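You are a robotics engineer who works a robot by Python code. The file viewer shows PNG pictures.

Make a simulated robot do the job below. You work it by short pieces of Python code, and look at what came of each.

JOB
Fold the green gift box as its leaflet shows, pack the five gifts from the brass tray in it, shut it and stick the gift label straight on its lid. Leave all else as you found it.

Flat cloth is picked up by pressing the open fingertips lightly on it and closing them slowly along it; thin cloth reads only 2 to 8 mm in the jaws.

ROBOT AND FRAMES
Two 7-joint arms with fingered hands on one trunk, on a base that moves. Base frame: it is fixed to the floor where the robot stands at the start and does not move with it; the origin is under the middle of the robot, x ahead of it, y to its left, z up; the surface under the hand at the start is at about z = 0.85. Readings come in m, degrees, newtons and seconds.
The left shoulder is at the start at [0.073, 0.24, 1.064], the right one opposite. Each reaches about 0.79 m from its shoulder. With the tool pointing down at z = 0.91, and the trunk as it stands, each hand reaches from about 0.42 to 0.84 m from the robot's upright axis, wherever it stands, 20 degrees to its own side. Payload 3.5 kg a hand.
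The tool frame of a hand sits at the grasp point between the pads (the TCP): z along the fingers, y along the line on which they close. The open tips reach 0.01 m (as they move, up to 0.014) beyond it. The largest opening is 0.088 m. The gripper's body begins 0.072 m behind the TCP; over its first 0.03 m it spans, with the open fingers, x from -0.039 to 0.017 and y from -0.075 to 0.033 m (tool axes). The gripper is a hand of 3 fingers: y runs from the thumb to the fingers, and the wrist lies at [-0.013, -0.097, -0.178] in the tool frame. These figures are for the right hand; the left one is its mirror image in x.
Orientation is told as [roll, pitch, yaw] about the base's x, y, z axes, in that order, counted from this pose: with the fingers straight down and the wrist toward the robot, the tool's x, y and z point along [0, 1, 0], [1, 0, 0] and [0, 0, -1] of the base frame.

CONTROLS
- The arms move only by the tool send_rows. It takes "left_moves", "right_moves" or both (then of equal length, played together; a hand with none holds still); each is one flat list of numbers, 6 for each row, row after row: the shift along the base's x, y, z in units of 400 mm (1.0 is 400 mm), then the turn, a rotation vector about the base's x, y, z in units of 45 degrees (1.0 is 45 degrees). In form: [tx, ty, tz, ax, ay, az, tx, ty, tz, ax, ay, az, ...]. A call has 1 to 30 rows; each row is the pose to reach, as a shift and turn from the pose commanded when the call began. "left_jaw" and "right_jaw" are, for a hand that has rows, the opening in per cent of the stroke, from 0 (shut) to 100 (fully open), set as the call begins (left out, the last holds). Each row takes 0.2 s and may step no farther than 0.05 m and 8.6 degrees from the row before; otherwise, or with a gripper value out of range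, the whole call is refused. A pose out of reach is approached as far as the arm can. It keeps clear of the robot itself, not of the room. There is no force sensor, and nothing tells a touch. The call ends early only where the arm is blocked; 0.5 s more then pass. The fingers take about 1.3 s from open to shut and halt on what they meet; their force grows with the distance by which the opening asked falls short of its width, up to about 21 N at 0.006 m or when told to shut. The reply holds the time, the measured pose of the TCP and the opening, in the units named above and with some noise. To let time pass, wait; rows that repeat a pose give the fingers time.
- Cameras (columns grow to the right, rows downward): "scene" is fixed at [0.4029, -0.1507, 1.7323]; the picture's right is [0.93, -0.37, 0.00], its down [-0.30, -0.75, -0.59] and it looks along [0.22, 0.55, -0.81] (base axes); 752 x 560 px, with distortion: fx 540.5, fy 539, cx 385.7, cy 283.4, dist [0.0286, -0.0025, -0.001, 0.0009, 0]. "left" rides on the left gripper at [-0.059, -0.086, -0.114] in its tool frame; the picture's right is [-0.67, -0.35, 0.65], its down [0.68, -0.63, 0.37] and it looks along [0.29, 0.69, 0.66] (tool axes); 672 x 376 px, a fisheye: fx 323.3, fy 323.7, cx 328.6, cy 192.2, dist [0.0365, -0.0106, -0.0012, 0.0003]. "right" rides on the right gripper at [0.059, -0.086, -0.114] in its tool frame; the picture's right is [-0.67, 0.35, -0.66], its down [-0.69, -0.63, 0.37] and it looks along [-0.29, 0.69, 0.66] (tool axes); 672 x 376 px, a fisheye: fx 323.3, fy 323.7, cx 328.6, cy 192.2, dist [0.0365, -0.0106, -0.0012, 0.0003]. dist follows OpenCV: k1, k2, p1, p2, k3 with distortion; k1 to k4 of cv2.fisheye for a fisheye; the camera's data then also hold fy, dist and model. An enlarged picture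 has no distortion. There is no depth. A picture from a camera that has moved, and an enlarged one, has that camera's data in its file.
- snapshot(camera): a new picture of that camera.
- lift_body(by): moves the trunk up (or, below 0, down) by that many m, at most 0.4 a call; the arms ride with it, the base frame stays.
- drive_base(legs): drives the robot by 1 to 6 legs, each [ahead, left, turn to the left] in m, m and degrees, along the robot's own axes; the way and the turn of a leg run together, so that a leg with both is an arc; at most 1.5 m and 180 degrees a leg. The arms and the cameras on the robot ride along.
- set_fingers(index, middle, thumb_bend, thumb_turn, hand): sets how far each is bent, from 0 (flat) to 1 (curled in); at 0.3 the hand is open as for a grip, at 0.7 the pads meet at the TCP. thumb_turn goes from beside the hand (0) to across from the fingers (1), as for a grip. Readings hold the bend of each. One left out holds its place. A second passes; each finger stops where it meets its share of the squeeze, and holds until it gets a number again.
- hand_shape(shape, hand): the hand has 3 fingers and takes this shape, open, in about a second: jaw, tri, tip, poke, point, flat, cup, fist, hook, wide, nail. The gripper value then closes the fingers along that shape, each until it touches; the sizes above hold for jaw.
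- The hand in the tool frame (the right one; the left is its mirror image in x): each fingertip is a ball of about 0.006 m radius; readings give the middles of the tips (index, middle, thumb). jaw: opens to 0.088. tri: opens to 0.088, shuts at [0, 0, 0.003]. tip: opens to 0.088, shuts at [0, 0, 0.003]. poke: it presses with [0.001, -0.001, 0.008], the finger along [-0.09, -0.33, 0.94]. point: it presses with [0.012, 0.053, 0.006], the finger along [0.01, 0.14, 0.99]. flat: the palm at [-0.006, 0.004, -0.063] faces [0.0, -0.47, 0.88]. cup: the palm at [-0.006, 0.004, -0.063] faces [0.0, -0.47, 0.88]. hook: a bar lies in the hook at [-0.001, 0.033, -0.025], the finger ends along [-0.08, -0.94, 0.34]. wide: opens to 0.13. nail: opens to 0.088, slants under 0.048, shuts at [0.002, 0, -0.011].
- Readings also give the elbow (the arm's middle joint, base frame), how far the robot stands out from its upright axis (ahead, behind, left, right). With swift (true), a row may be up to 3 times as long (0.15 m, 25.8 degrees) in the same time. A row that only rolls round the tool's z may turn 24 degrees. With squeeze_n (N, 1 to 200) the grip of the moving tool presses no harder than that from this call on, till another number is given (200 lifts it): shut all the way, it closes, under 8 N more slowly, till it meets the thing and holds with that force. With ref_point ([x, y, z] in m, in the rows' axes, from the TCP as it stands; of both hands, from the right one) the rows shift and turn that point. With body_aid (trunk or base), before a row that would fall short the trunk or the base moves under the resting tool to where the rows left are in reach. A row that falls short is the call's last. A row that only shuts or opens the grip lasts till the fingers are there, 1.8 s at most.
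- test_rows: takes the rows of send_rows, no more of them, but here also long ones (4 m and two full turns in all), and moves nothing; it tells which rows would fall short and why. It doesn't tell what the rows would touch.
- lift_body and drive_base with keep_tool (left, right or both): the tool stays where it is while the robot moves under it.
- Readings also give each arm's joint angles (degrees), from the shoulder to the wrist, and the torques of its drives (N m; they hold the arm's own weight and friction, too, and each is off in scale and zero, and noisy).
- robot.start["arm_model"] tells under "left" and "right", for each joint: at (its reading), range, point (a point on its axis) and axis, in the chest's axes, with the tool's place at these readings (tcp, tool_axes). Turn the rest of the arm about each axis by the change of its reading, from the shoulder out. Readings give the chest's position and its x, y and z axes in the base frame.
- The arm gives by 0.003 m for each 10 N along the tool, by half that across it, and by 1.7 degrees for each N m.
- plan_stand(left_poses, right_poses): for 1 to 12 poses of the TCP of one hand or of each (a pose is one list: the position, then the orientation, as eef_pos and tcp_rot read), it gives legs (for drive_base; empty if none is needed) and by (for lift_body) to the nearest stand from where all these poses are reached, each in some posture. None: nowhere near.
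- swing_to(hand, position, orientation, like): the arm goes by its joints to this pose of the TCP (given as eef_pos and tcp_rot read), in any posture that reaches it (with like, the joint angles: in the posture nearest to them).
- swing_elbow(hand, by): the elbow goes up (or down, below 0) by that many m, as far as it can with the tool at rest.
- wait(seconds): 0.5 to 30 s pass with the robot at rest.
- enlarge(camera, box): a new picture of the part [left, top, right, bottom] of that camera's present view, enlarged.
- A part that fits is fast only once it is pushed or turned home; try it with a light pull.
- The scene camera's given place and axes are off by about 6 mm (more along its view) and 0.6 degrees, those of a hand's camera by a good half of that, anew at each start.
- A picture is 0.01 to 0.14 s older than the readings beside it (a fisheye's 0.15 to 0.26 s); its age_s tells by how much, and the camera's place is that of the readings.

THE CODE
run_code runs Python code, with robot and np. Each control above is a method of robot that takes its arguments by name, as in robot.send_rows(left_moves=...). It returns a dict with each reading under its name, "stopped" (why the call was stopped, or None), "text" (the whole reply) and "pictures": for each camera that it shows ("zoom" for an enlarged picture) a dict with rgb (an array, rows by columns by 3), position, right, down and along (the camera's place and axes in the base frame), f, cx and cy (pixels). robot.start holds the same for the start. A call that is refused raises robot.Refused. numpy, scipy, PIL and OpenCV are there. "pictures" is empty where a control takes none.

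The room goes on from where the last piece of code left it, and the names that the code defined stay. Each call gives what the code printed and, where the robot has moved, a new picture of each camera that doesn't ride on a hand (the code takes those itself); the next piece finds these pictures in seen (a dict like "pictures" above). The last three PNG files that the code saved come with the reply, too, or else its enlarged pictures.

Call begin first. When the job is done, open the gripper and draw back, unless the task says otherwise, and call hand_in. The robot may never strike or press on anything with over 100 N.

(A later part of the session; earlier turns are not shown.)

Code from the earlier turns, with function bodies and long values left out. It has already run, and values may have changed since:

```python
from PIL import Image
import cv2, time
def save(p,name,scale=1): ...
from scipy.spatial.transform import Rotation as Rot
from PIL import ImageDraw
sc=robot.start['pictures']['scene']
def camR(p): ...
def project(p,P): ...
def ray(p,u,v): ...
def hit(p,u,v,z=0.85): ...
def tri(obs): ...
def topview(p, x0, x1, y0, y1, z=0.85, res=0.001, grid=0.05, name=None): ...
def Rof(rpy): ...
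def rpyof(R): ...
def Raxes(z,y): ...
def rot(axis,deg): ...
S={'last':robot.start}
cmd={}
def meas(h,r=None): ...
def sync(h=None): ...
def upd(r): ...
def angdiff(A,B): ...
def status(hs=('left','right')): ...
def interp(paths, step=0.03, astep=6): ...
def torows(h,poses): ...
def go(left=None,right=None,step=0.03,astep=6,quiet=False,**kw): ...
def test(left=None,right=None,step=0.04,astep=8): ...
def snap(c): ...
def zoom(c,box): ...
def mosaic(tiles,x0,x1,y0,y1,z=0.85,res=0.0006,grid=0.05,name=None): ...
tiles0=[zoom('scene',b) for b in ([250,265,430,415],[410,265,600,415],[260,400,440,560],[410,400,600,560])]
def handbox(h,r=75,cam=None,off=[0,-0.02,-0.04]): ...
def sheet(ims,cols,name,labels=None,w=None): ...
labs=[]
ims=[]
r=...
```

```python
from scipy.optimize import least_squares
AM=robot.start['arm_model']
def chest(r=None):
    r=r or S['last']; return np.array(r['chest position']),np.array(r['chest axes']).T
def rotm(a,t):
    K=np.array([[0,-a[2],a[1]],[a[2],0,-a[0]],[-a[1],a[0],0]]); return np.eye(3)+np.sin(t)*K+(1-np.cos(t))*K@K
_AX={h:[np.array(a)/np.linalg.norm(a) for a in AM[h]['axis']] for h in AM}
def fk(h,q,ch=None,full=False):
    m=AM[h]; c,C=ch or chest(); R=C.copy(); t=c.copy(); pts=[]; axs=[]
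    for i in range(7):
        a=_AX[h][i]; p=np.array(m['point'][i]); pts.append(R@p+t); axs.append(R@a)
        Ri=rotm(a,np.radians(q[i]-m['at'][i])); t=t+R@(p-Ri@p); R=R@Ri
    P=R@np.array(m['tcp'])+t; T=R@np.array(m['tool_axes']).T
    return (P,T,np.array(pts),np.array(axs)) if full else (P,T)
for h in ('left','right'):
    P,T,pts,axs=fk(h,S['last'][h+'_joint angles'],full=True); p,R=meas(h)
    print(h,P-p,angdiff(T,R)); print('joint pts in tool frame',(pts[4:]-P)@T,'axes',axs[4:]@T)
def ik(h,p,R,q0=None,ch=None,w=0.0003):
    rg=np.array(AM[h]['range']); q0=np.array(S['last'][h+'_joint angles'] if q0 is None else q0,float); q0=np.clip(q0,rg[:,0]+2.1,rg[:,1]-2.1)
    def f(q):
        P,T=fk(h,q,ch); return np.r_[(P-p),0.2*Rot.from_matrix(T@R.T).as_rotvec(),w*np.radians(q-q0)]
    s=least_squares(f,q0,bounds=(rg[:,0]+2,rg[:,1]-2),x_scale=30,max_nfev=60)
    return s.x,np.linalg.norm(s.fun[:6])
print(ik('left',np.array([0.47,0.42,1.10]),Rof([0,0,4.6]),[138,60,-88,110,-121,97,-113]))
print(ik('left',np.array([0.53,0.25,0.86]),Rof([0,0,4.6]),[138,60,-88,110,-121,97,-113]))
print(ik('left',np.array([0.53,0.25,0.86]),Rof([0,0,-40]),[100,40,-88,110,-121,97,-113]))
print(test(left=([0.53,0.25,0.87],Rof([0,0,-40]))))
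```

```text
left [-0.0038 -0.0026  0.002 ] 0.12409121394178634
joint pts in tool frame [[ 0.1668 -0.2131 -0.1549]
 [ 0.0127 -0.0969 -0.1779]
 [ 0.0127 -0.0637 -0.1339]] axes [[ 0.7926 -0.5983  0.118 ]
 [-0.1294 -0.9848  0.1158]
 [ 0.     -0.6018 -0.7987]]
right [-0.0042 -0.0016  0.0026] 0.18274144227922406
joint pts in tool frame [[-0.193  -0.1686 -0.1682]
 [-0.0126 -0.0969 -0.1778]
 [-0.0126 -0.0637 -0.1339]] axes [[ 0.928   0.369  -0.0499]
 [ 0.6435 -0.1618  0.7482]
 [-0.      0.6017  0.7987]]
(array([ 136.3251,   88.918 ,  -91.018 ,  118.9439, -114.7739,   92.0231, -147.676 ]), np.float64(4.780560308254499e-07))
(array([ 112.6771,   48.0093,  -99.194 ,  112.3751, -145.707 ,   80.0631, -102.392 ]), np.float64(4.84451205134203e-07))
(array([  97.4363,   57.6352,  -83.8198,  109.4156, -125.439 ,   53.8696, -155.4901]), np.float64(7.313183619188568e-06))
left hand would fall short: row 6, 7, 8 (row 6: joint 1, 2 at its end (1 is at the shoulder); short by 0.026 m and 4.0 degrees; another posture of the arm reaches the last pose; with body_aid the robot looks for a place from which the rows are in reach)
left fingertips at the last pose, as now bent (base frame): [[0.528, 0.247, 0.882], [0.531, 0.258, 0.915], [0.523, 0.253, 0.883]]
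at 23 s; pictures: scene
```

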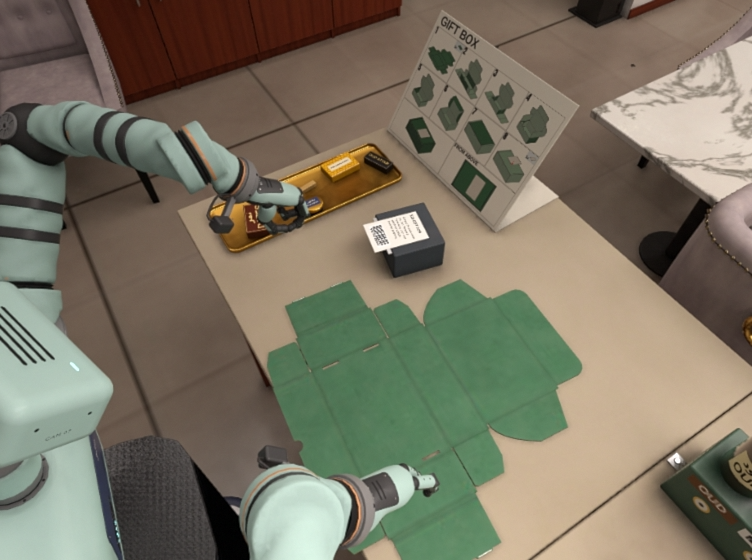

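```python
r=upd(robot.lift_body(by=0.12)); sync(); print(r['stopped'],r['chest position'],r['chest axes'],r['stands out']); status()
q,e=ik('left',np.array([0.47,0.45,1.15]),Rof([0,0,-10]),[125,60,-88,110,-121,90,-113]); print(q,e)
r=upd(robot.swing_to(hand='left',position=[0.47,0.45,1.15],orientation=[0,0,-10],like=[float(x) for x in q])); sync(); print(r['stopped']); status()
```

```text
None [0.0014, 0.1532, 1.1935] [[0.992, 0.0828, -0.0948], [-0.0832, 0.9965, 0.0], [0.0945, 0.0078, 0.9955]] [0.531, 0.236, 0.473, 0.529]
left pos [0.4698 0.4213 1.2176] rpy [-0.3  0.   4.7] err mm [0. 0. 0.] deg 0.0 w 0.0001 q [-22 147  43 102 129 -62  64] el [0.11 0.56 1.42]
right pos [ 0.4616 -0.0112  1.2011] rpy [-0.1  0.5  4.8] err mm [0. 0. 0.] deg 0.0 w 0.0876 q [ 110   82  -72  122 -123   98 -143] el [ 0.25 -0.29  1.33]
[ 111.605    88.5698  -92.2917  114.2345 -107.6501   66.6889 -159.9751] 9.256684376047282e-07
None
left pos [0.4702 0.4505 1.1501] rpy [-0.3  0.2 -9.9] err mm [0. 0. 0.] deg 0.0 w 0.0001 q [ 108   89  -88  114 -109   69 -160] el [0.14 0.65 1.32]
right pos [ 0.4619 -0.0108  1.2021] rpy [-0.1  0.4  4.8] err mm [0. 0. 0.] deg 0.0 w 0.0876 q [ 110   82  -73  122 -123   98 -142] el [ 0.25 -0.29  1.34]
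at 29 s; pictures: scene
```

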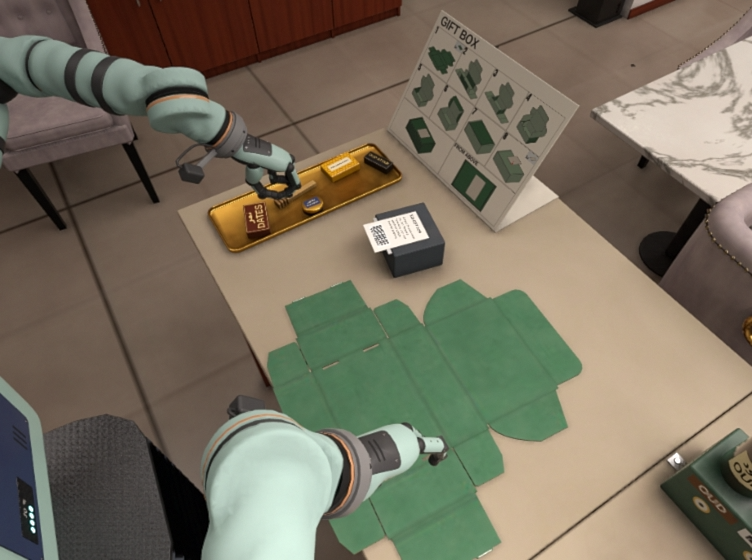

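```python
def swing(h,p,R,like):
    r=upd(robot.swing_to(hand=h,position=[float(x) for x in p],orientation=[float(x) for x in rpyof(R)],like=[float(x) for x in like])); sync(h)
    if r['stopped']: print('STOPPED',r['stopped'])
    status((h,))
for h,p,y in (('left',[0.47,0.45,1.15],-10),('right',[0.47,-0.10,1.15],20)):
    q,e=ik(h,np.array(p),Rof([0,0,y]),[100,70,-80,114,70,-70,20]); print(q,e)
    try: swing(h,p,Rof([0,0,y]),q)
    except robot.Refused as ex: print('refused',ex)
```

```text
[102.5396  88.0308 -81.7032 113.8249 108.3606 -70.5526  57.6101] 4.827916730778479e-07
left pos [0.4703 0.4508 1.1498] rpy [-0.3  0.1 -9.7] err mm [0. 0. 0.] deg 0.0 w 0.0001 q [102  88 -79 114 109 -72  59] el [0.15 0.65 1.31]
[102.7827  99.4802 -81.0222 122.4865 111.7054 -70.2857  54.0267] 4.723910932533832e-07
right pos [ 0.4696 -0.099   1.1506] rpy [ 0.2  0.  19.8] err mm [0. 0. 0.] deg 0.0 w 0.0877 q [100 100 -78 123 112 -70  54] el [ 0.18 -0.34  1.31]
at 37 s; pictures: scene
```

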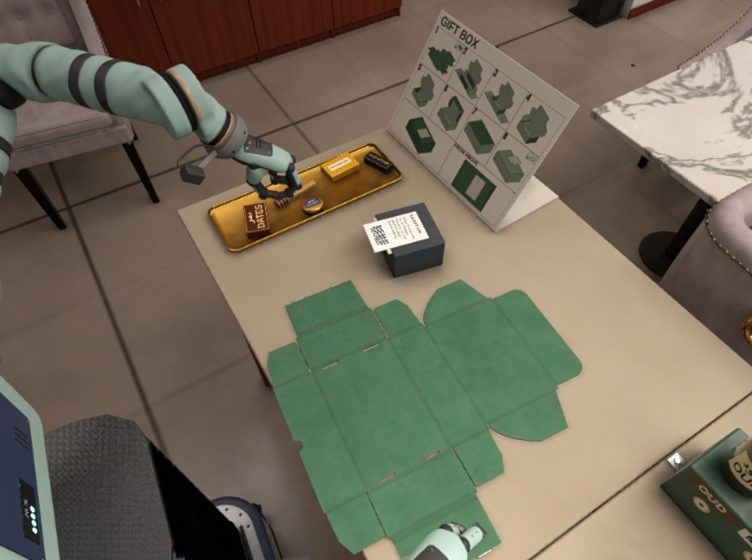

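```python
def tips(h,r=None):
    r=r or S['last']; p,R=meas(h,r); return p+np.array(r[h+'_fingertips'])@R.T
def shape(h,s):
    r=upd(robot.hand_shape(shape=s,hand=h)); return np.array(r[h+'_fingertips'])
def at(h,tip,R,i=0):
    return (np.array(tip,float)-R@np.array(S['last'][h+'_fingertips'][i]),R)
def crop(P,rad=20,cam='scene',ref=None):
    ref=ref or (sc if cam=='scene' else snap(cam)); uv=project(ref,np.array(P)); 
    H,W=ref['rgb'].shape[:2]
    l=int(np.clip(uv[0]-rad*4/3,0,W-rad*8/3)); t=int(np.clip(uv[1]-rad,0,H-2*rad))
    return zoom(cam,[l,t,l+int(rad*8/3),t+2*rad])
go(right=([0.45,-0.2,1.1],Rof([0,0,20])))
shape('left','point')
cal=[]; handshots=[]
for tip,y in (([0.50,0.30,0.88],-20),([0.70,0.33,0.88],-10),([0.66,0.12,0.88],-20),([0.50,0.05,0.88],-30),([0.58,0.2,1.03],-20),([0.50,0.58,0.92],10)):
    R=Rof([0,0,y+4.6]); tp=at('left',tip,R)
    ok=go(left=[(np.r_[tp[0][:2],max(cmd['left'][0][2],tp[0][2])],R),tp])
    if not ok: break
    upd(robot.wait(seconds=0.5))
    T=tips('left')[0]; z=crop(T,18); cal.append((T,z)); handshots.append(('left',snap('left')))
ims=[]
for T,z in cal:
    uv=project(z,T); rr=z['f']*0.006/np.linalg.norm(T-z['position'])
    im=Image.fromarray(z['rgb']); d=ImageDraw.Draw(im); d.ellipse([uv[0]-rr,uv[1]-rr,uv[0]+rr,uv[1]+rr],outline=(255,0,0),width=2); ims.append(im); print(T,uv,rr,im.size)
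sheet(ims,3,'a.png',w=376)
```

```text
right pos [ 0.4543 -0.2034  1.1008] rpy [ 0.   0.2 19.8] err mm [ 4.3 -3.4  0.8] deg 0.3 w 0.0877 q [ 90 114 -83 120 114 -56  27] el [ 0.11 -0.36  1.3 ]
left pos [0.4496 0.3226 0.88  ] rpy [  0.3   0.2 -15.4] err mm [-2.  -1.9 -0.2] deg 0.4 w 0.0001 q [ 73  59 -89 118  52 -63  93] el [0.25 0.6  1.17]
left pos [0.6496 0.3441 0.8817] rpy [ 0.3  0.1 -5.8] err mm [ 1.6 -1.8  1.8] deg 0.5 w 0.0001 q [ 80  37 -87  62  76 -47  59] el [0.32 0.5  1.16]
left pos [0.6114 0.1445 0.8795] rpy [  0.6  -0.1 -15.5] err mm [-0.1 -0.2 -0.4] deg 0.6 w 0.0001 q [ 86  15 -88  57  72 -54  70] el [0.34 0.39 1.15]
left pos [0.455  0.0819 0.881 ] rpy [  0.1  -0.3 -25.6] err mm [-1.5 -0.8  1.1] deg 0.4 w 0.0001 q [ 87  19 -92  94  60 -70 100] el [0.34 0.4  1.16]
left pos [0.5306 0.2228 1.0292] rpy [  0.1   0.1 -15.9] err mm [-0.9 -1.9 -0.7] deg 0.5 w 0.0001 q [ 98  46 -86 101  84 -70  85] el [0.31 0.52 1.26]
left pos [0.4447 0.5769 0.9193] rpy [ 0.2  0.1 14.2] err mm [-1.  -0.2 -0.6] deg 0.5 w 0.0001 q [ 75  91 -95 114  58 -48  89] el [0.13 0.68 1.25]
[0.4994 0.299  0.8799] [389.0043 292.7265] 51.965711552291545 (752, 561)
[0.7017 0.3274 0.8815] [389.5405 285.5279] 49.42598114883671 (752, 561)
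[0.6599 0.1202 0.8795] [381.744 286.404] 54.18372670595829 (752, 561)
[0.4985 0.0489 0.8815] [382.195  289.2011] 57.77037075859257 (752, 561)
[0.5788 0.1975 1.0292] [386.3114 295.7523] 62.59416104868895 (752, 561)
[0.4991 0.579  0.9195] [381.1259 286.1029] 45.899241937645456 (752, 561)
at 59 s; pictures: scene, a.png
```

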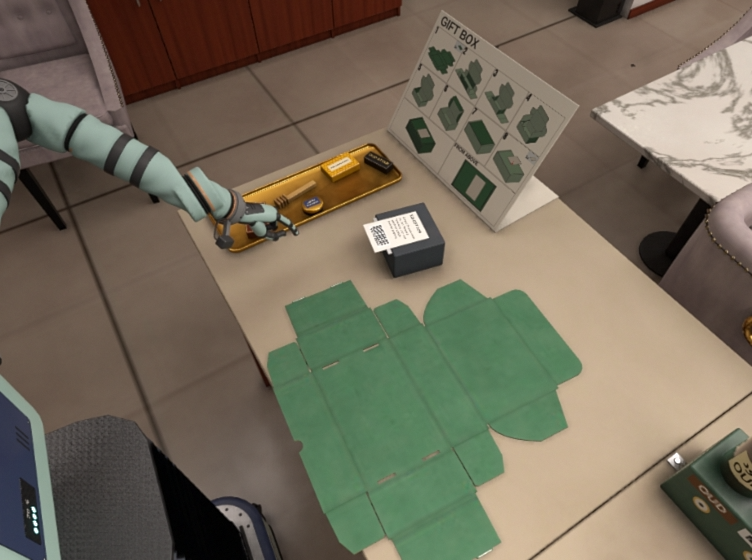

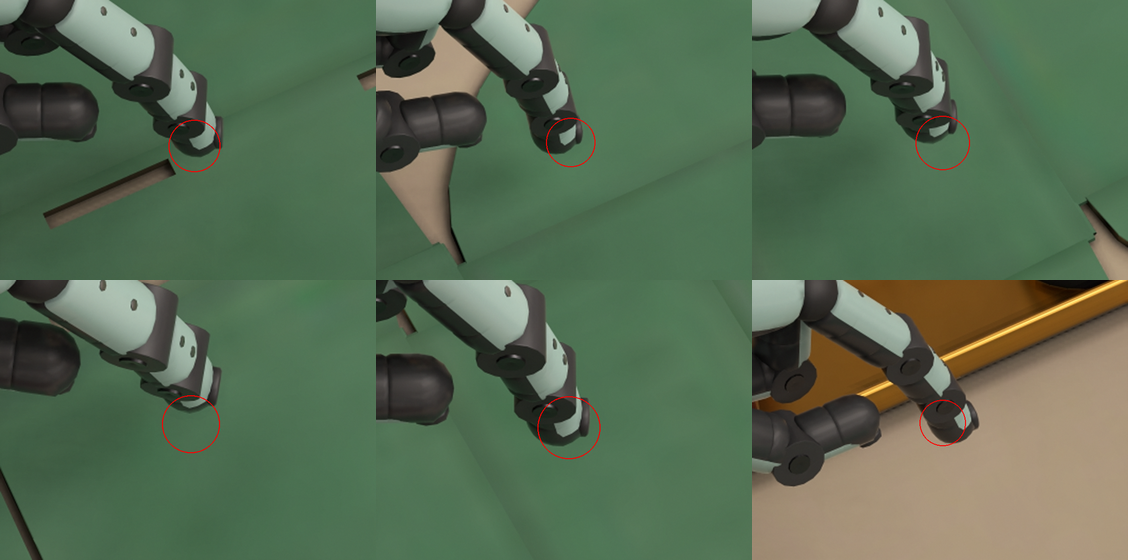

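```python
obs=np.array([[195,133],[179,130],[175,118],[189,105],[181,138],[199,141]])*2.0
CORR={'scene':np.zeros(6),'left':np.zeros(6),'right':np.zeros(6)}
def corrected(p,x):
    # x: shift and rotvec in camera axes
    Rc=camR(p); q=dict(p); q['position']=np.array(p['position'])+Rc.T@x[:3]
    Rn=(Rc.T@Rot.from_rotvec(x[3:]).as_matrix()).T; q['right'],q['down'],q['along']=Rn; return q
def f(x):
    res=[]
    for (T,z),o in zip(cal,obs):
        res+=list((project(corrected(z,x),T)-o)/z['f']*np.linalg.norm(T-z['position'])/0.0008)
    return np.r_[res,x[:3]/[0.005,0.005,0.012],x[3:]/np.radians(0.5)]
s=least_squares(f,np.zeros(6),x_scale=0.01); print(s.x,np.degrees(s.x[3:]),s.fun)
CORR['scene']=s.x
t0=[corrected(t,s.x) for t in tiles0]
mosaic(t0,0.35,0.93,-0.10,0.50,z=0.852,res=0.001,name='a.png')
sheet([topview(p,0.35,0.93,-0.10,0.50,z=0.852,res=0.001) for h,p in handshots[:5]]+[mosaic(t0,0.35,0.93,-0.10,0.50,z=0.852,res=0.001)],3,'b.png')
```

```text
[ 0.0014 -0.0041 -0.0166 -0.0055 -0.0001  0.0017] [-0.3159 -0.0057  0.0987] [ 0.3385 -0.5611  1.2971  0.6665 -0.2386 -0.0975 -0.8187  0.1133  0.6588 -0.7917 -1.1201  0.528   0.2704 -0.8212 -1.3848 -0.6318 -0.0114  0.1975]
at 59 s; pictures: a.png, b.png
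```

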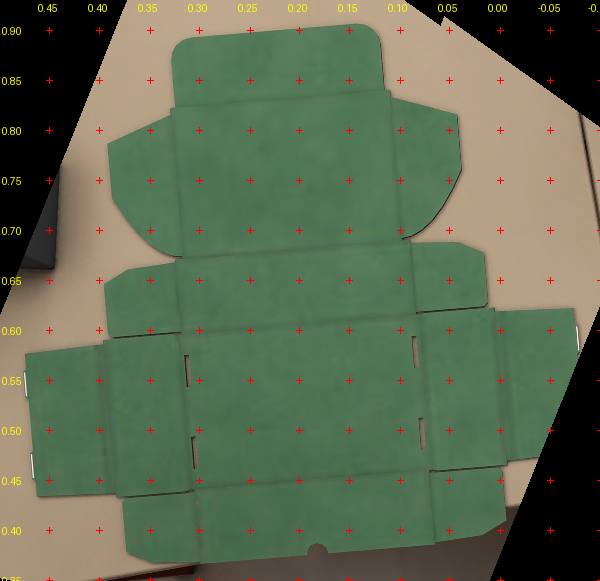

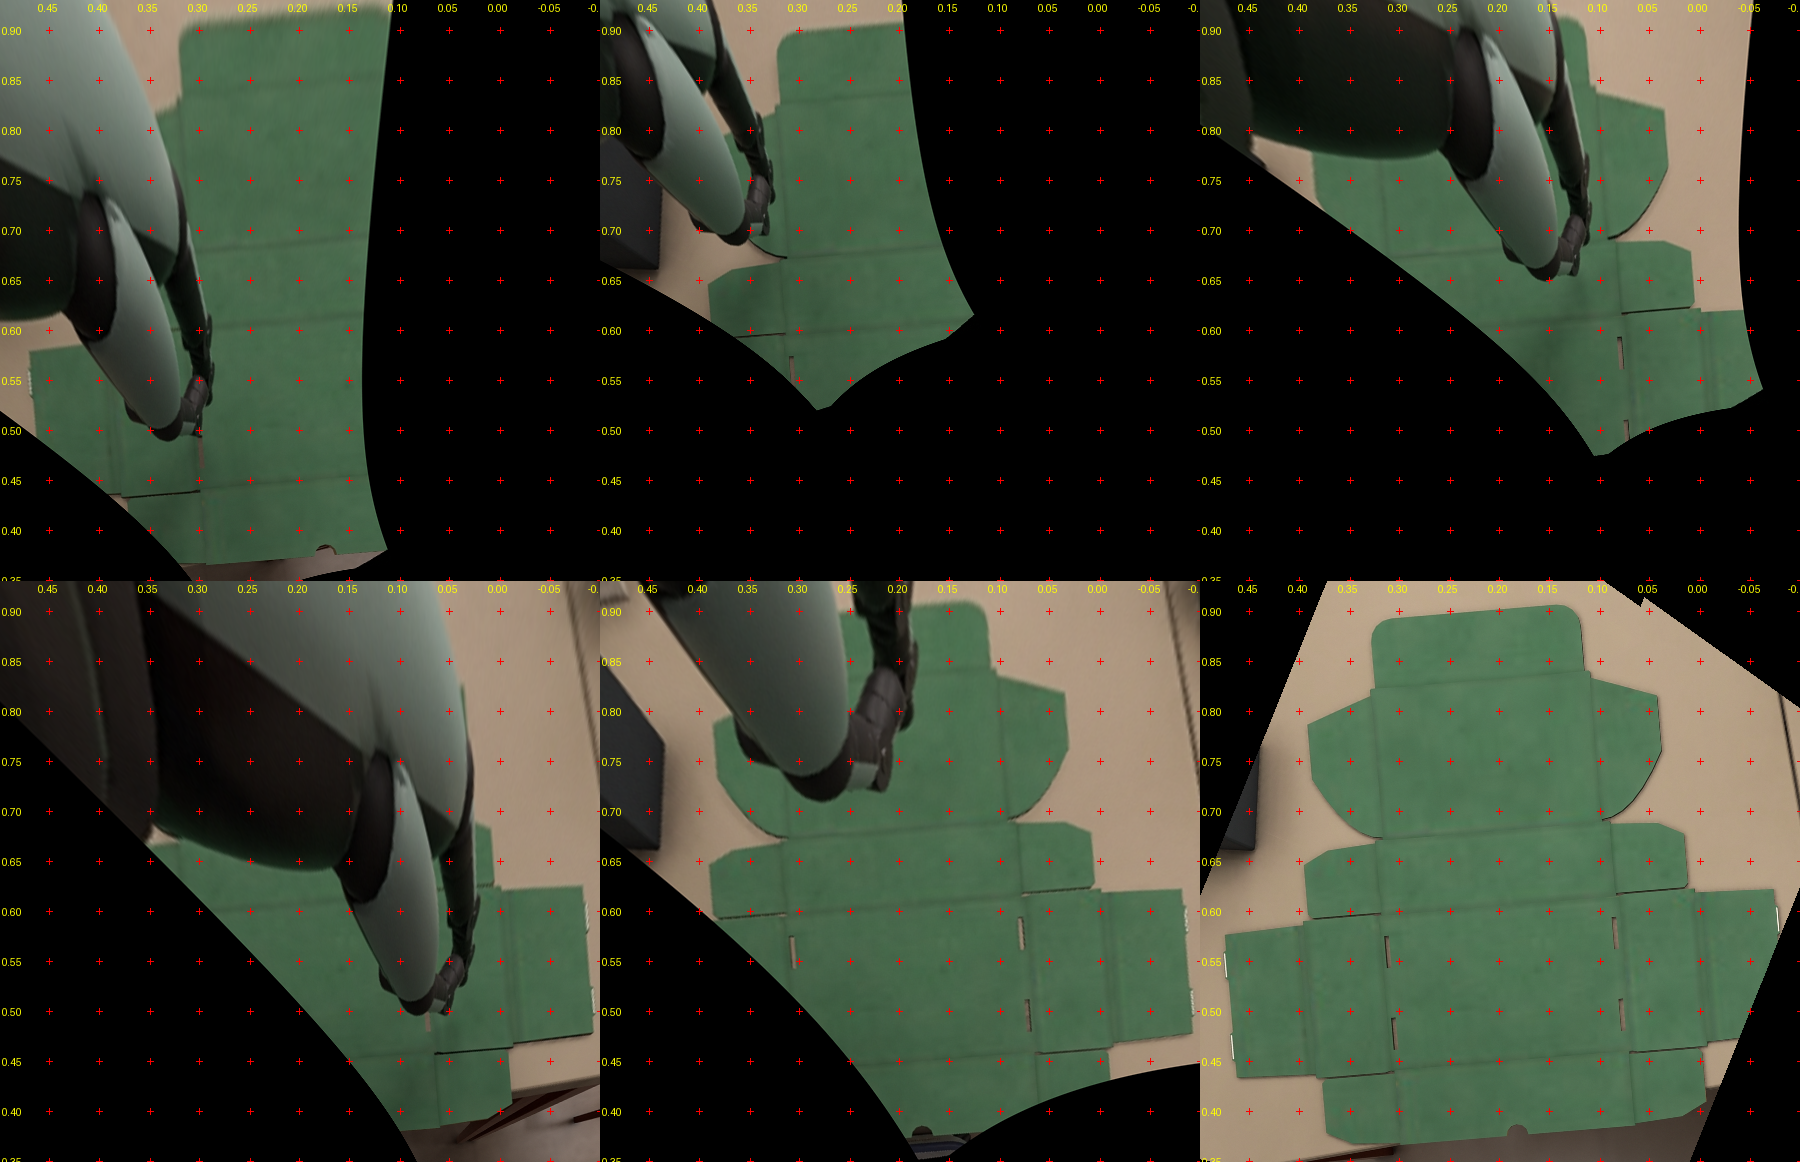

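```python
_snap,_zoom=snap,zoom
def snap(c): 
    p=corrected(robot.snapshot(camera=c)['pictures'][c],CORR[c]); p['cam']=c; return p
def zoom(c,box): 
    p=corrected(robot.enlarge(camera=c,box=[int(b) for b in box])['pictures']['zoom'],CORR[c]); p['cam']=c; return p
sc0=sc; sc=corrected(sc0,CORR['scene'])
B={'c':np.array([0.528,0.193,0.85]),'yaw':4.6}
def W(X,Y,Z=0.0): return B['c']+rot([0,0,1],B['yaw'])@np.array([X,Y,Z])
def Bx(P): return (np.array(P)-B['c'])@rot([0,0,1],B['yaw'])
def RB(roll=0,pitch=0,yaw=0): 
    # pitch and roll about the hand's own heading, then yaw against the box
    return rot([0,0,1],B['yaw']+yaw)@Rof([roll,pitch,0])
def wrench(h,r0,r1):
    q=r1[h+'_joint angles']; P,T,pts,axs=fk(h,q,chest(r1),full=True)
    J=np.array([np.cross(a,P-p) for a,p in zip(axs,pts)])
    dt=np.array(r1[h+'_joint torques'])-np.array(r0[h+'_joint torques'])
    wt=1/np.array([.3,.3,.2,.2,.04,.04,.03])
    return -np.linalg.lstsq(J*wt[:,None],dt*wt,rcond=None)[0]
R=RB(0,0,-60)
go(left=(cmd['left'][0]+[0,0,0.06],cmd['left'][1]),quiet=True)
shape('left','jaw')
go(left=[(W(0.01,0.03,0.10),R),(W(0.01,0.03,0.025),R)])
r0=S['last']; f0=np.array(r0['left_fingertips'])
for z in np.arange(0.020,0.002,-0.0015):
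    go(left=(W(0.01,0.03,z),R),quiet=True); r=S['last']; df=(np.array(r['left_fingertips'])-f0)*1000
    print('%.4f'%z,np.round(meas('left')[0][2],4),np.round(tips('left')[:,2],4),np.round(np.linalg.norm(df,axis=1),1),np.round(wrench('left',r0,r),1))
    if np.linalg.norm(df,axis=1).max()>1.0: break
```

```text
left pos [0.5368 0.224  0.8746] rpy [  0.3   0.1 -55.6] err mm [ 1.2  0.3 -0.4] deg 0.4 w 0.0806 q [ 81  39 -89  82  96 -37   8] el [0.31 0.51 1.17]
0.0200 0.8724 [0.8698 0.8691 0.8721] [0. 0. 0.] [-0.3  0.2  0.1]
0.0185 0.8706 [0.868  0.8673 0.8703] [0. 0. 0.] [-0.3  0.3  0.5]
0.0170 0.8672 [0.8646 0.8639 0.8669] [0. 0. 0.] [-0.3  0.5  0.9]
0.0155 0.8661 [0.8635 0.8628 0.8658] [0. 0. 0.] [-0.3  0.6  1.5]
0.0140 0.8649 [0.8623 0.8616 0.8646] [0. 0. 0.] [-0.2  0.5  1. ]
0.0125 0.8639 [0.8613 0.8606 0.8636] [0. 0. 0.] [-0.2  0.3  0.7]
0.0110 0.8622 [0.8597 0.8589 0.8618] [0. 0. 0.] [-0.3  0.   1.4]
0.0095 0.8618 [0.8593 0.8587 0.8613] [0. 0. 0.] [-0.2  0.7  5.3]
0.0080 0.8619 [0.8598 0.8598 0.8611] [0.  1.3 0. ] [0.5 0.6 8.3]
at 71 s; pictures: scene
```

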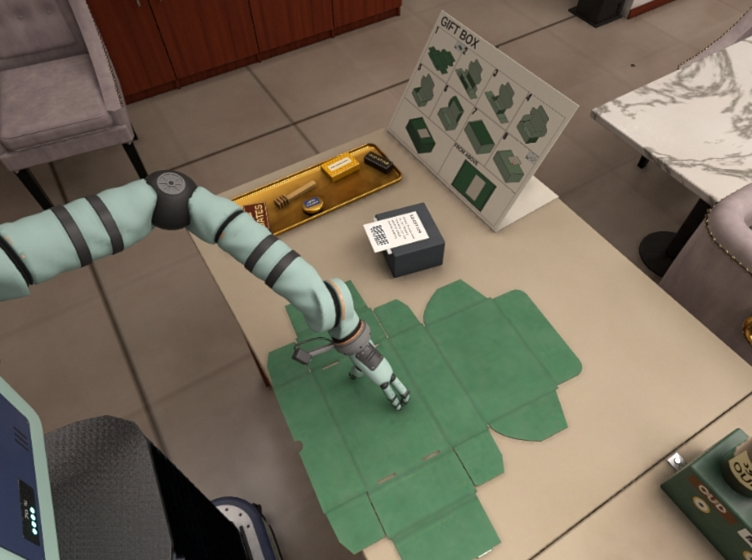

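```python
go(left=(W(0.01,0.03,0.0075),RB(0,-1.5,-60)))
print(np.round(tips('left')[:,2],4),wrench('left',r0,S['last']))
go(right=(W(-0.10,-0.13,0.14),RB(0,0,10)))
shape('right','nail')
def jaw(h,j,n=1,**kw):
    go(**{h:[cmd[h]]*n,h+'_jaw':j},quiet=True,**kw); r=S['last']; return r[h+'_width']
def fingers(h,**kw):
    r=upd(robot.set_fingers(hand=h,**kw)); return r[h+'_bend'],r[h+'_fingertips']
jaw('right',45); print(S['last']['right_bend'],S['last']['right_fingertips'])
print(fingers('right',index=0.0,middle=0.0))
p=snap('left'); save(p,'a.png',1.5)
save(snap('right'),'b.png',1.5)
```

```text
left pos [0.5365 0.2236 0.8612] rpy [  0.4  -2.  -55.8] err mm [ 0.9 -0.1  3.7] deg 0.7 w 0.0807 q [ 78  39 -89  81  93 -33   7] el [0.31 0.52 1.15]
[0.8604 0.8587 0.8591] [1.0716 0.5133 7.5123]
right pos [0.4402 0.0524 0.9915] rpy [-0.2  0.3 14.7] err mm [ 1.5 -3.   1.5] deg 0.4 w 0.0877 q [ 89  67 -86 133  73 -82 110] el [ 0.31 -0.26  1.25]
[0.6, 0.93, 0.38, 1.0] [[0.0002, 0.0255, -0.0096], [-0.0083, -0.0033, -0.0393], [-0.0002, -0.0266, -0.0102]]
([0.33, 0.74, 0.38, 1.0], [[0.0077, 0.0515, -0.0064], [-0.0091, 0.0112, -0.0155], [-0.0002, -0.0266, -0.0102]])
at 81 s; pictures: scene, a.png, b.png
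```

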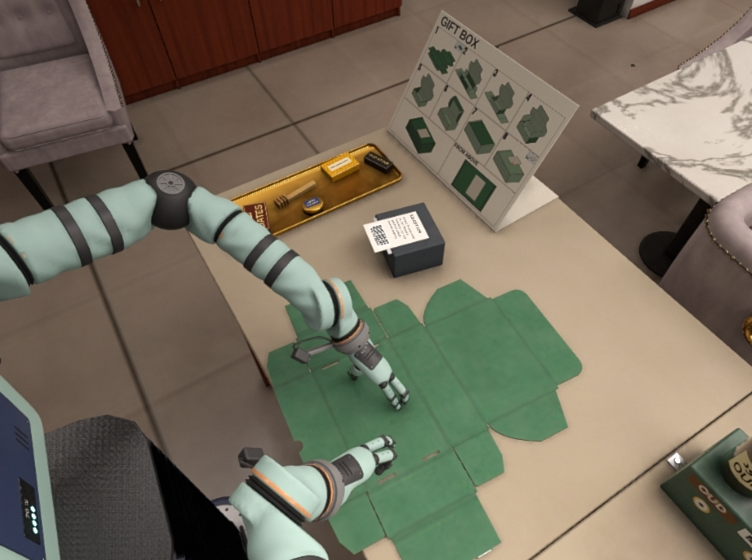

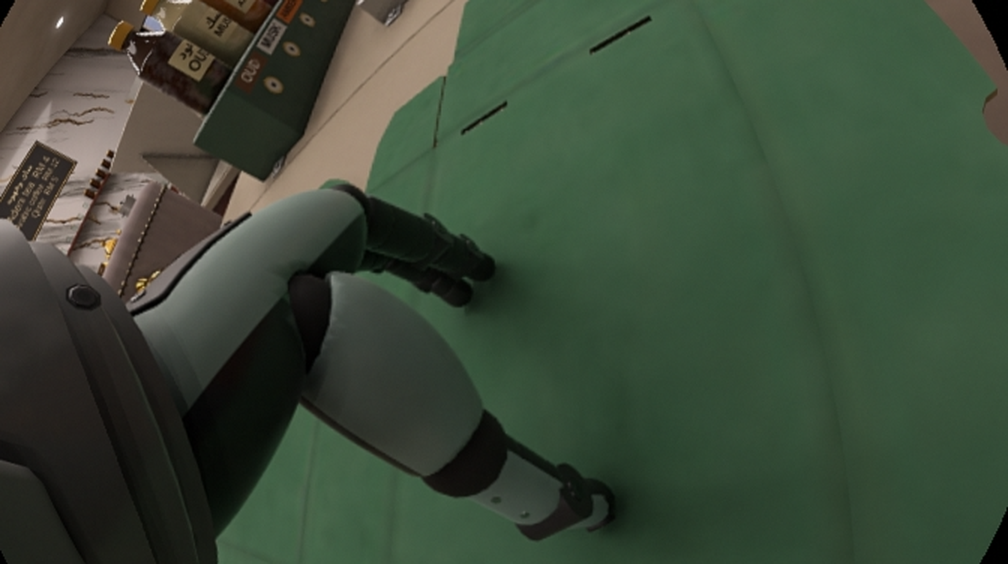

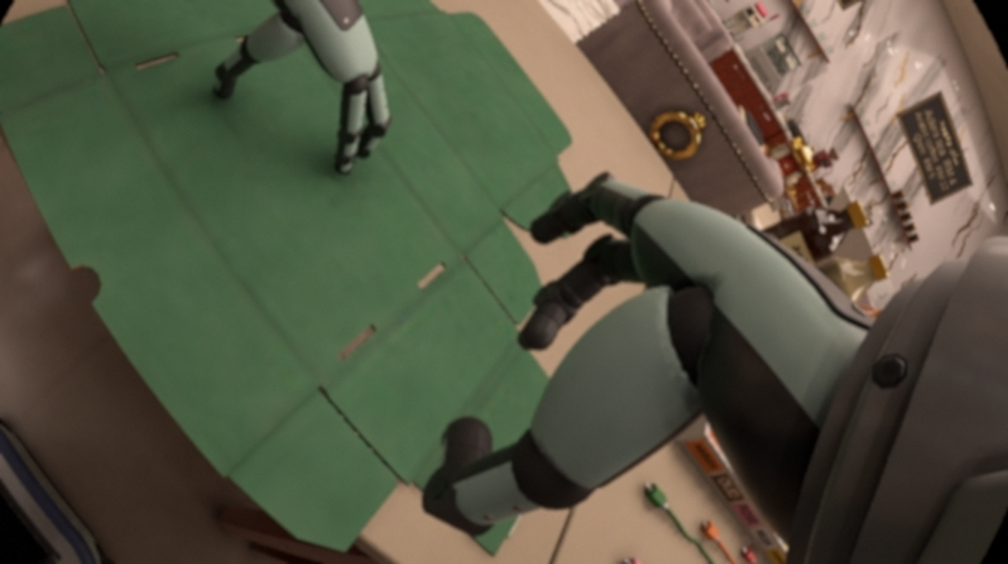

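```python
r=upd(robot.wait(seconds=1.5)); print(r['right_bend'],r['right_fingertips'])
def planeview(ps,O,U,V,u0,u1,v0,v1,res=0.0005,grid=0.02,name=None):
    # image up = +U, image left = +V
    us=np.arange(u1,u0,-res); vs=np.arange(v1,v0,-res); A,Bb=np.meshgrid(us,vs,indexing='ij')
    P=np.array(O)+A[...,None]*np.array(U)+Bb[...,None]*np.array(V); out=np.zeros(A.shape+(3,),np.uint8)
    for p in (ps if isinstance(ps,list) else [ps]):
        uv=project(p,P).astype(np.float32); H,Wd=p['rgb'].shape[:2]
        ok=(uv[...,0]>1)&(uv[...,0]<Wd-2)&(uv[...,1]>1)&(uv[...,1]<H-2)
        out[ok]=cv2.remap(p['rgb'],uv[...,0],uv[...,1],cv2.INTER_CUBIC)[ok]
    im=Image.fromarray(out); dr=ImageDraw.Draw(im)
    if grid:
        for a in np.arange(np.ceil(u0/grid)*grid,u1,grid):
            for b in np.arange(np.ceil(v0/grid)*grid,v1,grid):
                x=(v1-b)/res; y=(u1-a)/res; dr.line([x-2,y,x+2,y],fill=(255,0,0)); dr.line([x,y-2,x,y+2],fill=(255,0,0))
            dr.text((2,(u1-a)/res-5),'%d'%round(a*1000),fill=(255,255,0))
        for b in np.arange(np.ceil(v0/grid)*grid,v1,grid): dr.text(((v1-b)/res-8,2),'%d'%round(b*1000),fill=(255,255,0))
    if name: im.save(name)
    return im
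def boxview(ps,Z,X0,X1,Y0,Y1,**kw):
    return planeview(ps,W(0,0,Z),W(1,0)-W(0,0),W(0,1)-W(0,0),X0,X1,Y0,Y1,**kw)
boxview(t0,0.002,-0.17,0.39,-0.29,0.29,name='a.png')
```

```text
[0.0, 0.0, 0.38, 1.0] [[0.0091, 0.0807, -0.021], [-0.0088, 0.0889, -0.015], [-0.0002, -0.0266, -0.0102]]
at 85 s; pictures: scene, a.png
```

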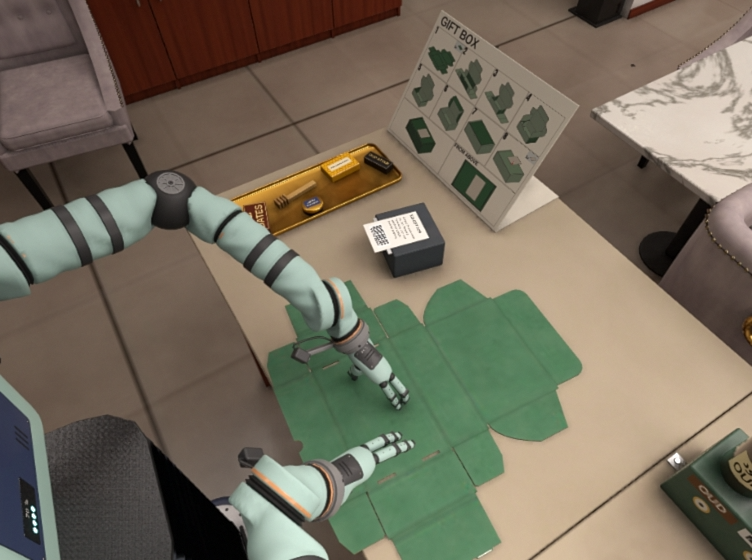

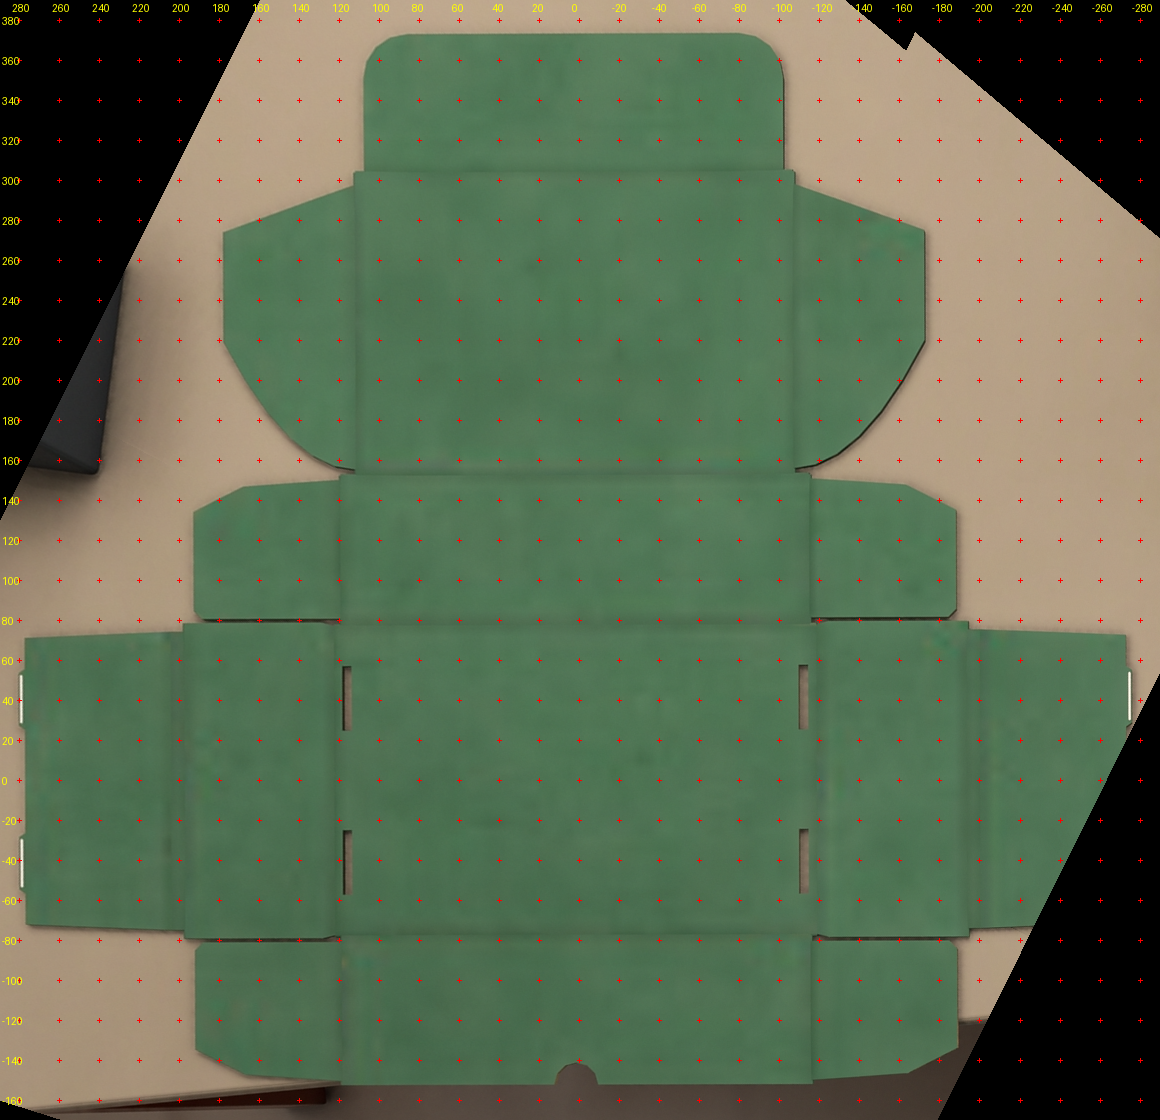

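```python
B['c']=W(0,0.002)
def panels(a):
    # a: angles in degrees; returns dict of polygons in the box frame (m)
    g=lambda k:a.get(k,0.0); out={}
    def T(Tp,p,ax,deg):
        M=np.eye(4); R=rot(ax,deg) if deg else np.eye(3); p=np.array([p[0],p[1],1.0]); M[:3,:3]=R; M[:3,3]=p-R@p; return Tp@M
    def add(n,M,pts): out[n]=(np.array([[x,y,1.0,1] for x,y in pts])@M.T)[:,:3]/1000; out['T'+n]=M
    I=np.eye(4); add('base',I,[(78,121),(78,-121),(-78,-121),(-78,121)])
    F=T(I,(-78,0),[0,1,0],g('F')); add('F',F,[(-78,118),(-152,118),(-152,-118),(-78,-118)])
    K=T(I,(78,0),[0,-1,0],g('B')); add('B',K,[(78,118),(153,118),(153,-118),(78,-118)])
    Ld=T(K,(153,0),[0,-1,0],g('Lid')); add('Lid',Ld,[(153,110),(305,110),(305,-110),(153,-110)])
    Tk=T(Ld,(305,0),[0,-1,0],g('Tuck')); add('Tuck',Tk,[(305,105),(352,105),(367,99),(373,84),(373,-84),(367,-99),(352,-105),(305,-105)])
    for s,n in ((1,'L'),(-1,'R')):
        add('F'+n,T(F,(0,118*s),[s,0,0],g('F'+n)),[(-81,118*s),(-81,191*s),(-134,191*s),(-147,165*s),(-150,118*s)])
        add('B'+n,T(K,(0,118*s),[s,0,0],g('B'+n)),[(81,118*s),(81,191*s),(134,191*s),(147,165*s),(150,118*s)])
        add('D'+n,T(Ld,(0,110*s),[s,0,0],g('D'+n)),[(156,110*s),(162,130*s),(183,151*s),(219,175.5*s),(274,175.5*s),(298,110*s)])
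        Sd=T(I,(0,121*s),[s,0,0],g('S'+n)); add('S'+n,Sd,[(79,121*s),(79,196*s),(-79,196*s),(-79,121*s)])
        St=T(Sd,(0,196*s),[s,0,0],g('M'+n)); add('M'+n,St,[(75,196*s),(75,204*s),(-75,204*s),(-75,196*s)])
        add('I'+n,T(St,(0,204*s),[s,0,0],g('I'+n)),[(75,204*s),(72,275.5*s),(-72,275.5*s),(-75,204*s)])
    return out
A={}
def toW(P): return B['c']+np.array(P)@rot([0,0,1],B['yaw']).T
def overlay(p,a=None,only=None,pts=None,scale=1):
    im=Image.fromarray(p['rgb']); 
    if scale!=1: im=im.resize((int(im.width*scale),int(im.height*scale)),Image.LANCZOS)
    d=ImageDraw.Draw(im)
    for n,P in panels(A if a is None else a).items():
        if n[0]=='T' and n!='Tuck': continue
        if only is not None and n not in only: continue
        P=toW(P); Q=np.concatenate([np.linspace(P[i],P[(i+1)%len(P)],8) for i in range(len(P))]); uv=(project(p,Q)+0.5)*scale-0.5
        if (uv>-5000).all(): d.line([tuple(x) for x in uv],fill=(255,60,255),width=1)
    for P in (pts if pts is not None else []):
        u,v=(project(p,np.array(P))+0.5)*scale-0.5; d.ellipse([u-3,v-3,u+3,v+3],outline=(255,0,0))
    return im
def arcF(th,r=0.064,Y=-0.095,off=0.007):
    t=np.radians(th); return W(-0.078-r*np.cos(t)-off*np.sin(t),Y,0.001+r*np.sin(t)-off*np.cos(t))
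R=RB(0,-15,15)
path=[at('right',W(-0.175,-0.095,0.10),R,2),at('right',W(-0.175,-0.095,-0.012),R,2),at('right',W(-0.143,-0.095,-0.012),R,2)]
print(test(right=path+[at('right',arcF(t),R,2) for t in range(0,125,15)]))
```

```text
every row is in reach
right fingertips at the last pose, as now bent (base frame): [[0.576, 0.138, 0.948], [0.591, 0.124, 0.945], [0.483, 0.095, 0.91]]
at 87 s; pictures: scene
```

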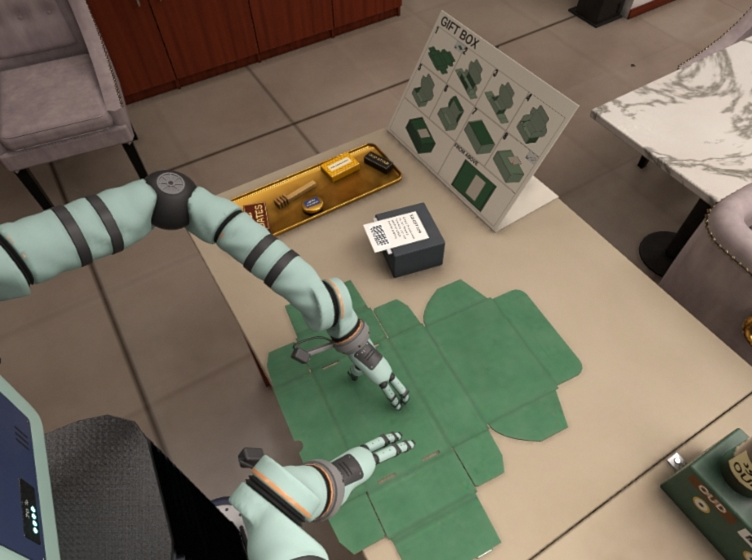

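```python
R=RB(0,-15,5)
path=[at('right',W(-0.175,-0.095,0.10),R,2),at('right',W(-0.175,-0.095,-0.012),R,2)]
go(right=path)
go(right=at('right',W(-0.144,-0.095,-0.012),R,2),step=0.012)
print(Bx(tips('right')))
r0=S['last']; p1=snap('right')
go(right=[at('right',arcF(t),R,2) for t in range(0,46,9)])
print(wrench('right',r0,S['last']))
sheet([overlay(p1,{}),overlay(snap('right'),{'F':45}),overlay(snap('left'),{'F':45})],2,'a.png')
```

```text
right pos [0.3911 0.0896 0.8338] rpy [ -0.4 -14.8   9.6] err mm [ 2.2 -1.6 -1.2] deg 0.4 w 0.0932 q [  68   43 -105  128   34 -107  149] el [ 0.34 -0.19  1.1 ]
right pos [0.4197 0.0922 0.8347] rpy [ -0.3 -14.6   9.7] err mm [-0.1 -1.5 -0.3] deg 0.5 w 0.0931 q [  72   44 -105  123   33  -99  146] el [ 0.35 -0.19  1.12]
[[-0.0443 -0.0781  0.0253]
 [-0.0333 -0.0952  0.0217]
 [-0.1442 -0.0965 -0.0121]]
right pos [0.4356 0.0936 0.8863] rpy [ -0.2 -15.2   9.6] err mm [ 0.  -1.3 -2. ] deg 0.3 w 0.0963 q [  77   48 -101  128   40  -99  142] el [ 0.35 -0.2   1.15]
[-3.1235 -1.6297 -2.9496]
at 94 s; pictures: scene, a.png
```

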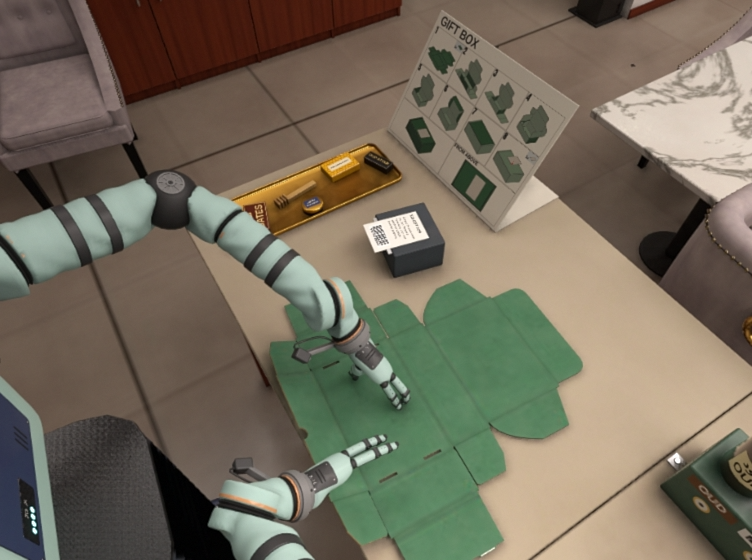

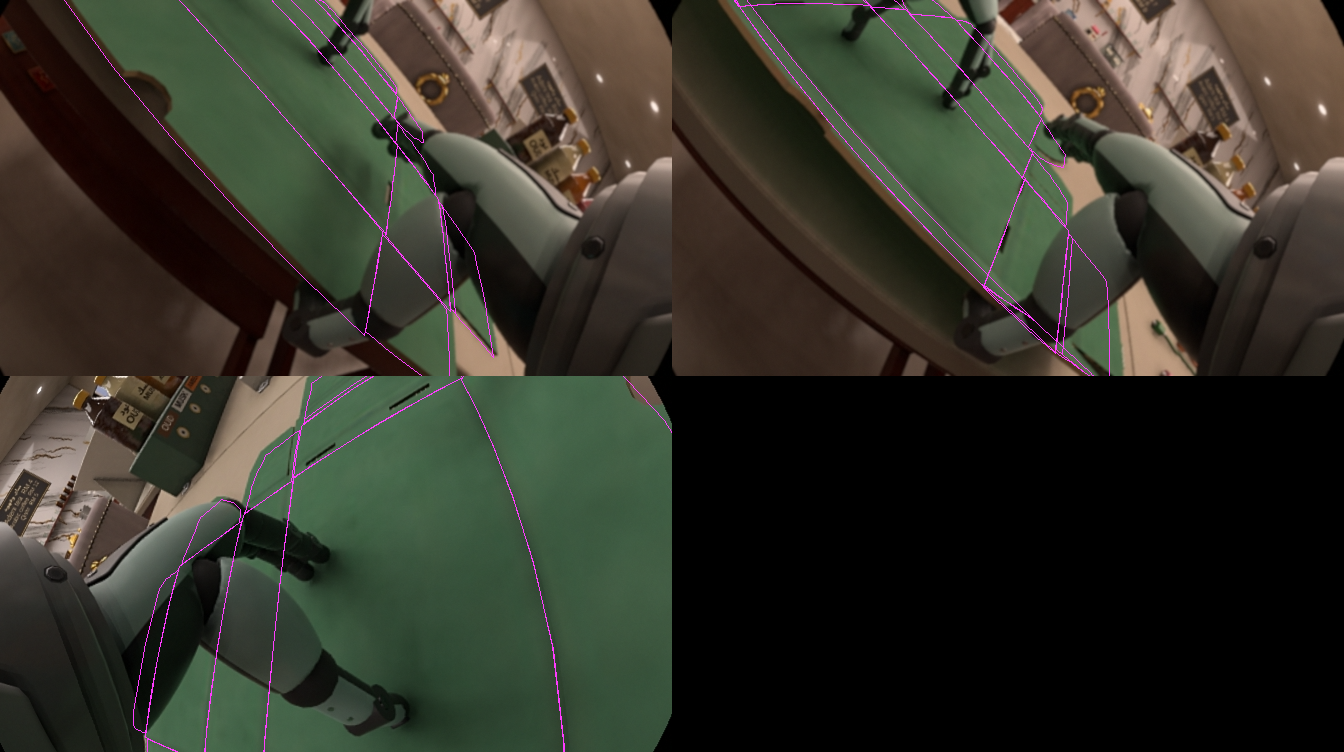

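```python
z=zoom('scene',[240,260,620,560]); overlay(z,{'F':45}).save('a.png')
print(Bx(tips('right')),S['last']['right_bend'],Bx(tips('left')))
```

```text
[[-0.0288 -0.0782  0.0777]
 [-0.0178 -0.0953  0.0741]
 [-0.1323 -0.096   0.0385]] [0.0, 0.0, 0.38, 1.0] [[ 0.0305 -0.018   0.0128]
 [ 0.044  -0.0109  0.0119]
 [-0.0125  0.0678  0.0121]]
at 96 s; pictures: a.png
```

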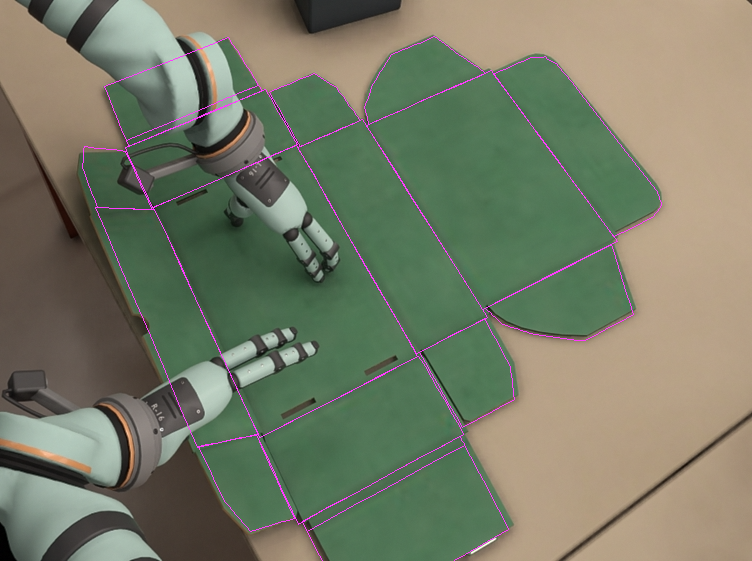

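```python
go(left=(W(0.01,0.028,0.0055),RB(0,-1.5,-60)))
for t1,t2 in ((45,72),(72,100)):
    go(right=[at('right',arcF(t,r=0.061),R,2) for t in np.linspace(t1,t2,4)[1:]])
    print(wrench('right',r0,S['last']),Bx(tips('right')[2]),Bx(tips('left')))
z1=zoom('scene',[250,300,470,560])
go(right=[at('right',arcF(t,r=0.061),R,2) for t in (90,80,70,60,50,40)])
print(wrench('right',r0,S['last']))
z2=zoom('scene',[250,300,470,560])
sheet([overlay(z1,{'F':100}),overlay(z2,{'F':60})],2,'a.png')
```

```text
left pos [0.5355 0.2233 0.8621] rpy [  0.4  -1.4 -56. ] err mm [-0.1 -0.4  6.6] deg 0.7 w 0.076 q [ 78  39 -89  81  94 -34   7] el [0.31 0.51 1.15]
right pos [0.4628 0.0951 0.9037] rpy [ -0.2 -15.1   9.8] err mm [ 0.7 -1.9 -1.3] deg 0.3 w 0.0969 q [  81   49 -100  126   42  -93  138] el [ 0.36 -0.2   1.18]
[-4.4911 -2.7    -1.8381] [-0.1048 -0.0978  0.0556] [[ 0.0304 -0.018   0.0105]
 [ 0.0432 -0.011   0.0101]
 [-0.0121  0.0678  0.0094]]
right pos [0.4922 0.0987 0.9106] rpy [ -0.2 -15.    9.8] err mm [-0.7 -1.6  0.3] deg 0.2 w 0.0963 q [ 83  49 -99 120  42 -86 134] el [ 0.36 -0.19  1.19]
[-6.4602 -3.214   1.5967] [-0.0743 -0.0957  0.0629] [[ 0.0303 -0.0172  0.0104]
 [ 0.0421 -0.0112  0.0103]
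 [-0.0134  0.0673  0.0111]]
right pos [0.4372 0.093  0.883 ] rpy [ -0.2 -15.    9.7] err mm [-0.2 -1.9  0.5] deg 0.2 w 0.0937 q [  77   48 -101  127   39  -98  142] el [ 0.35 -0.2   1.16]
[-2.201  -0.5439  1.849 ]
at 104 s; pictures: scene, a.png
```

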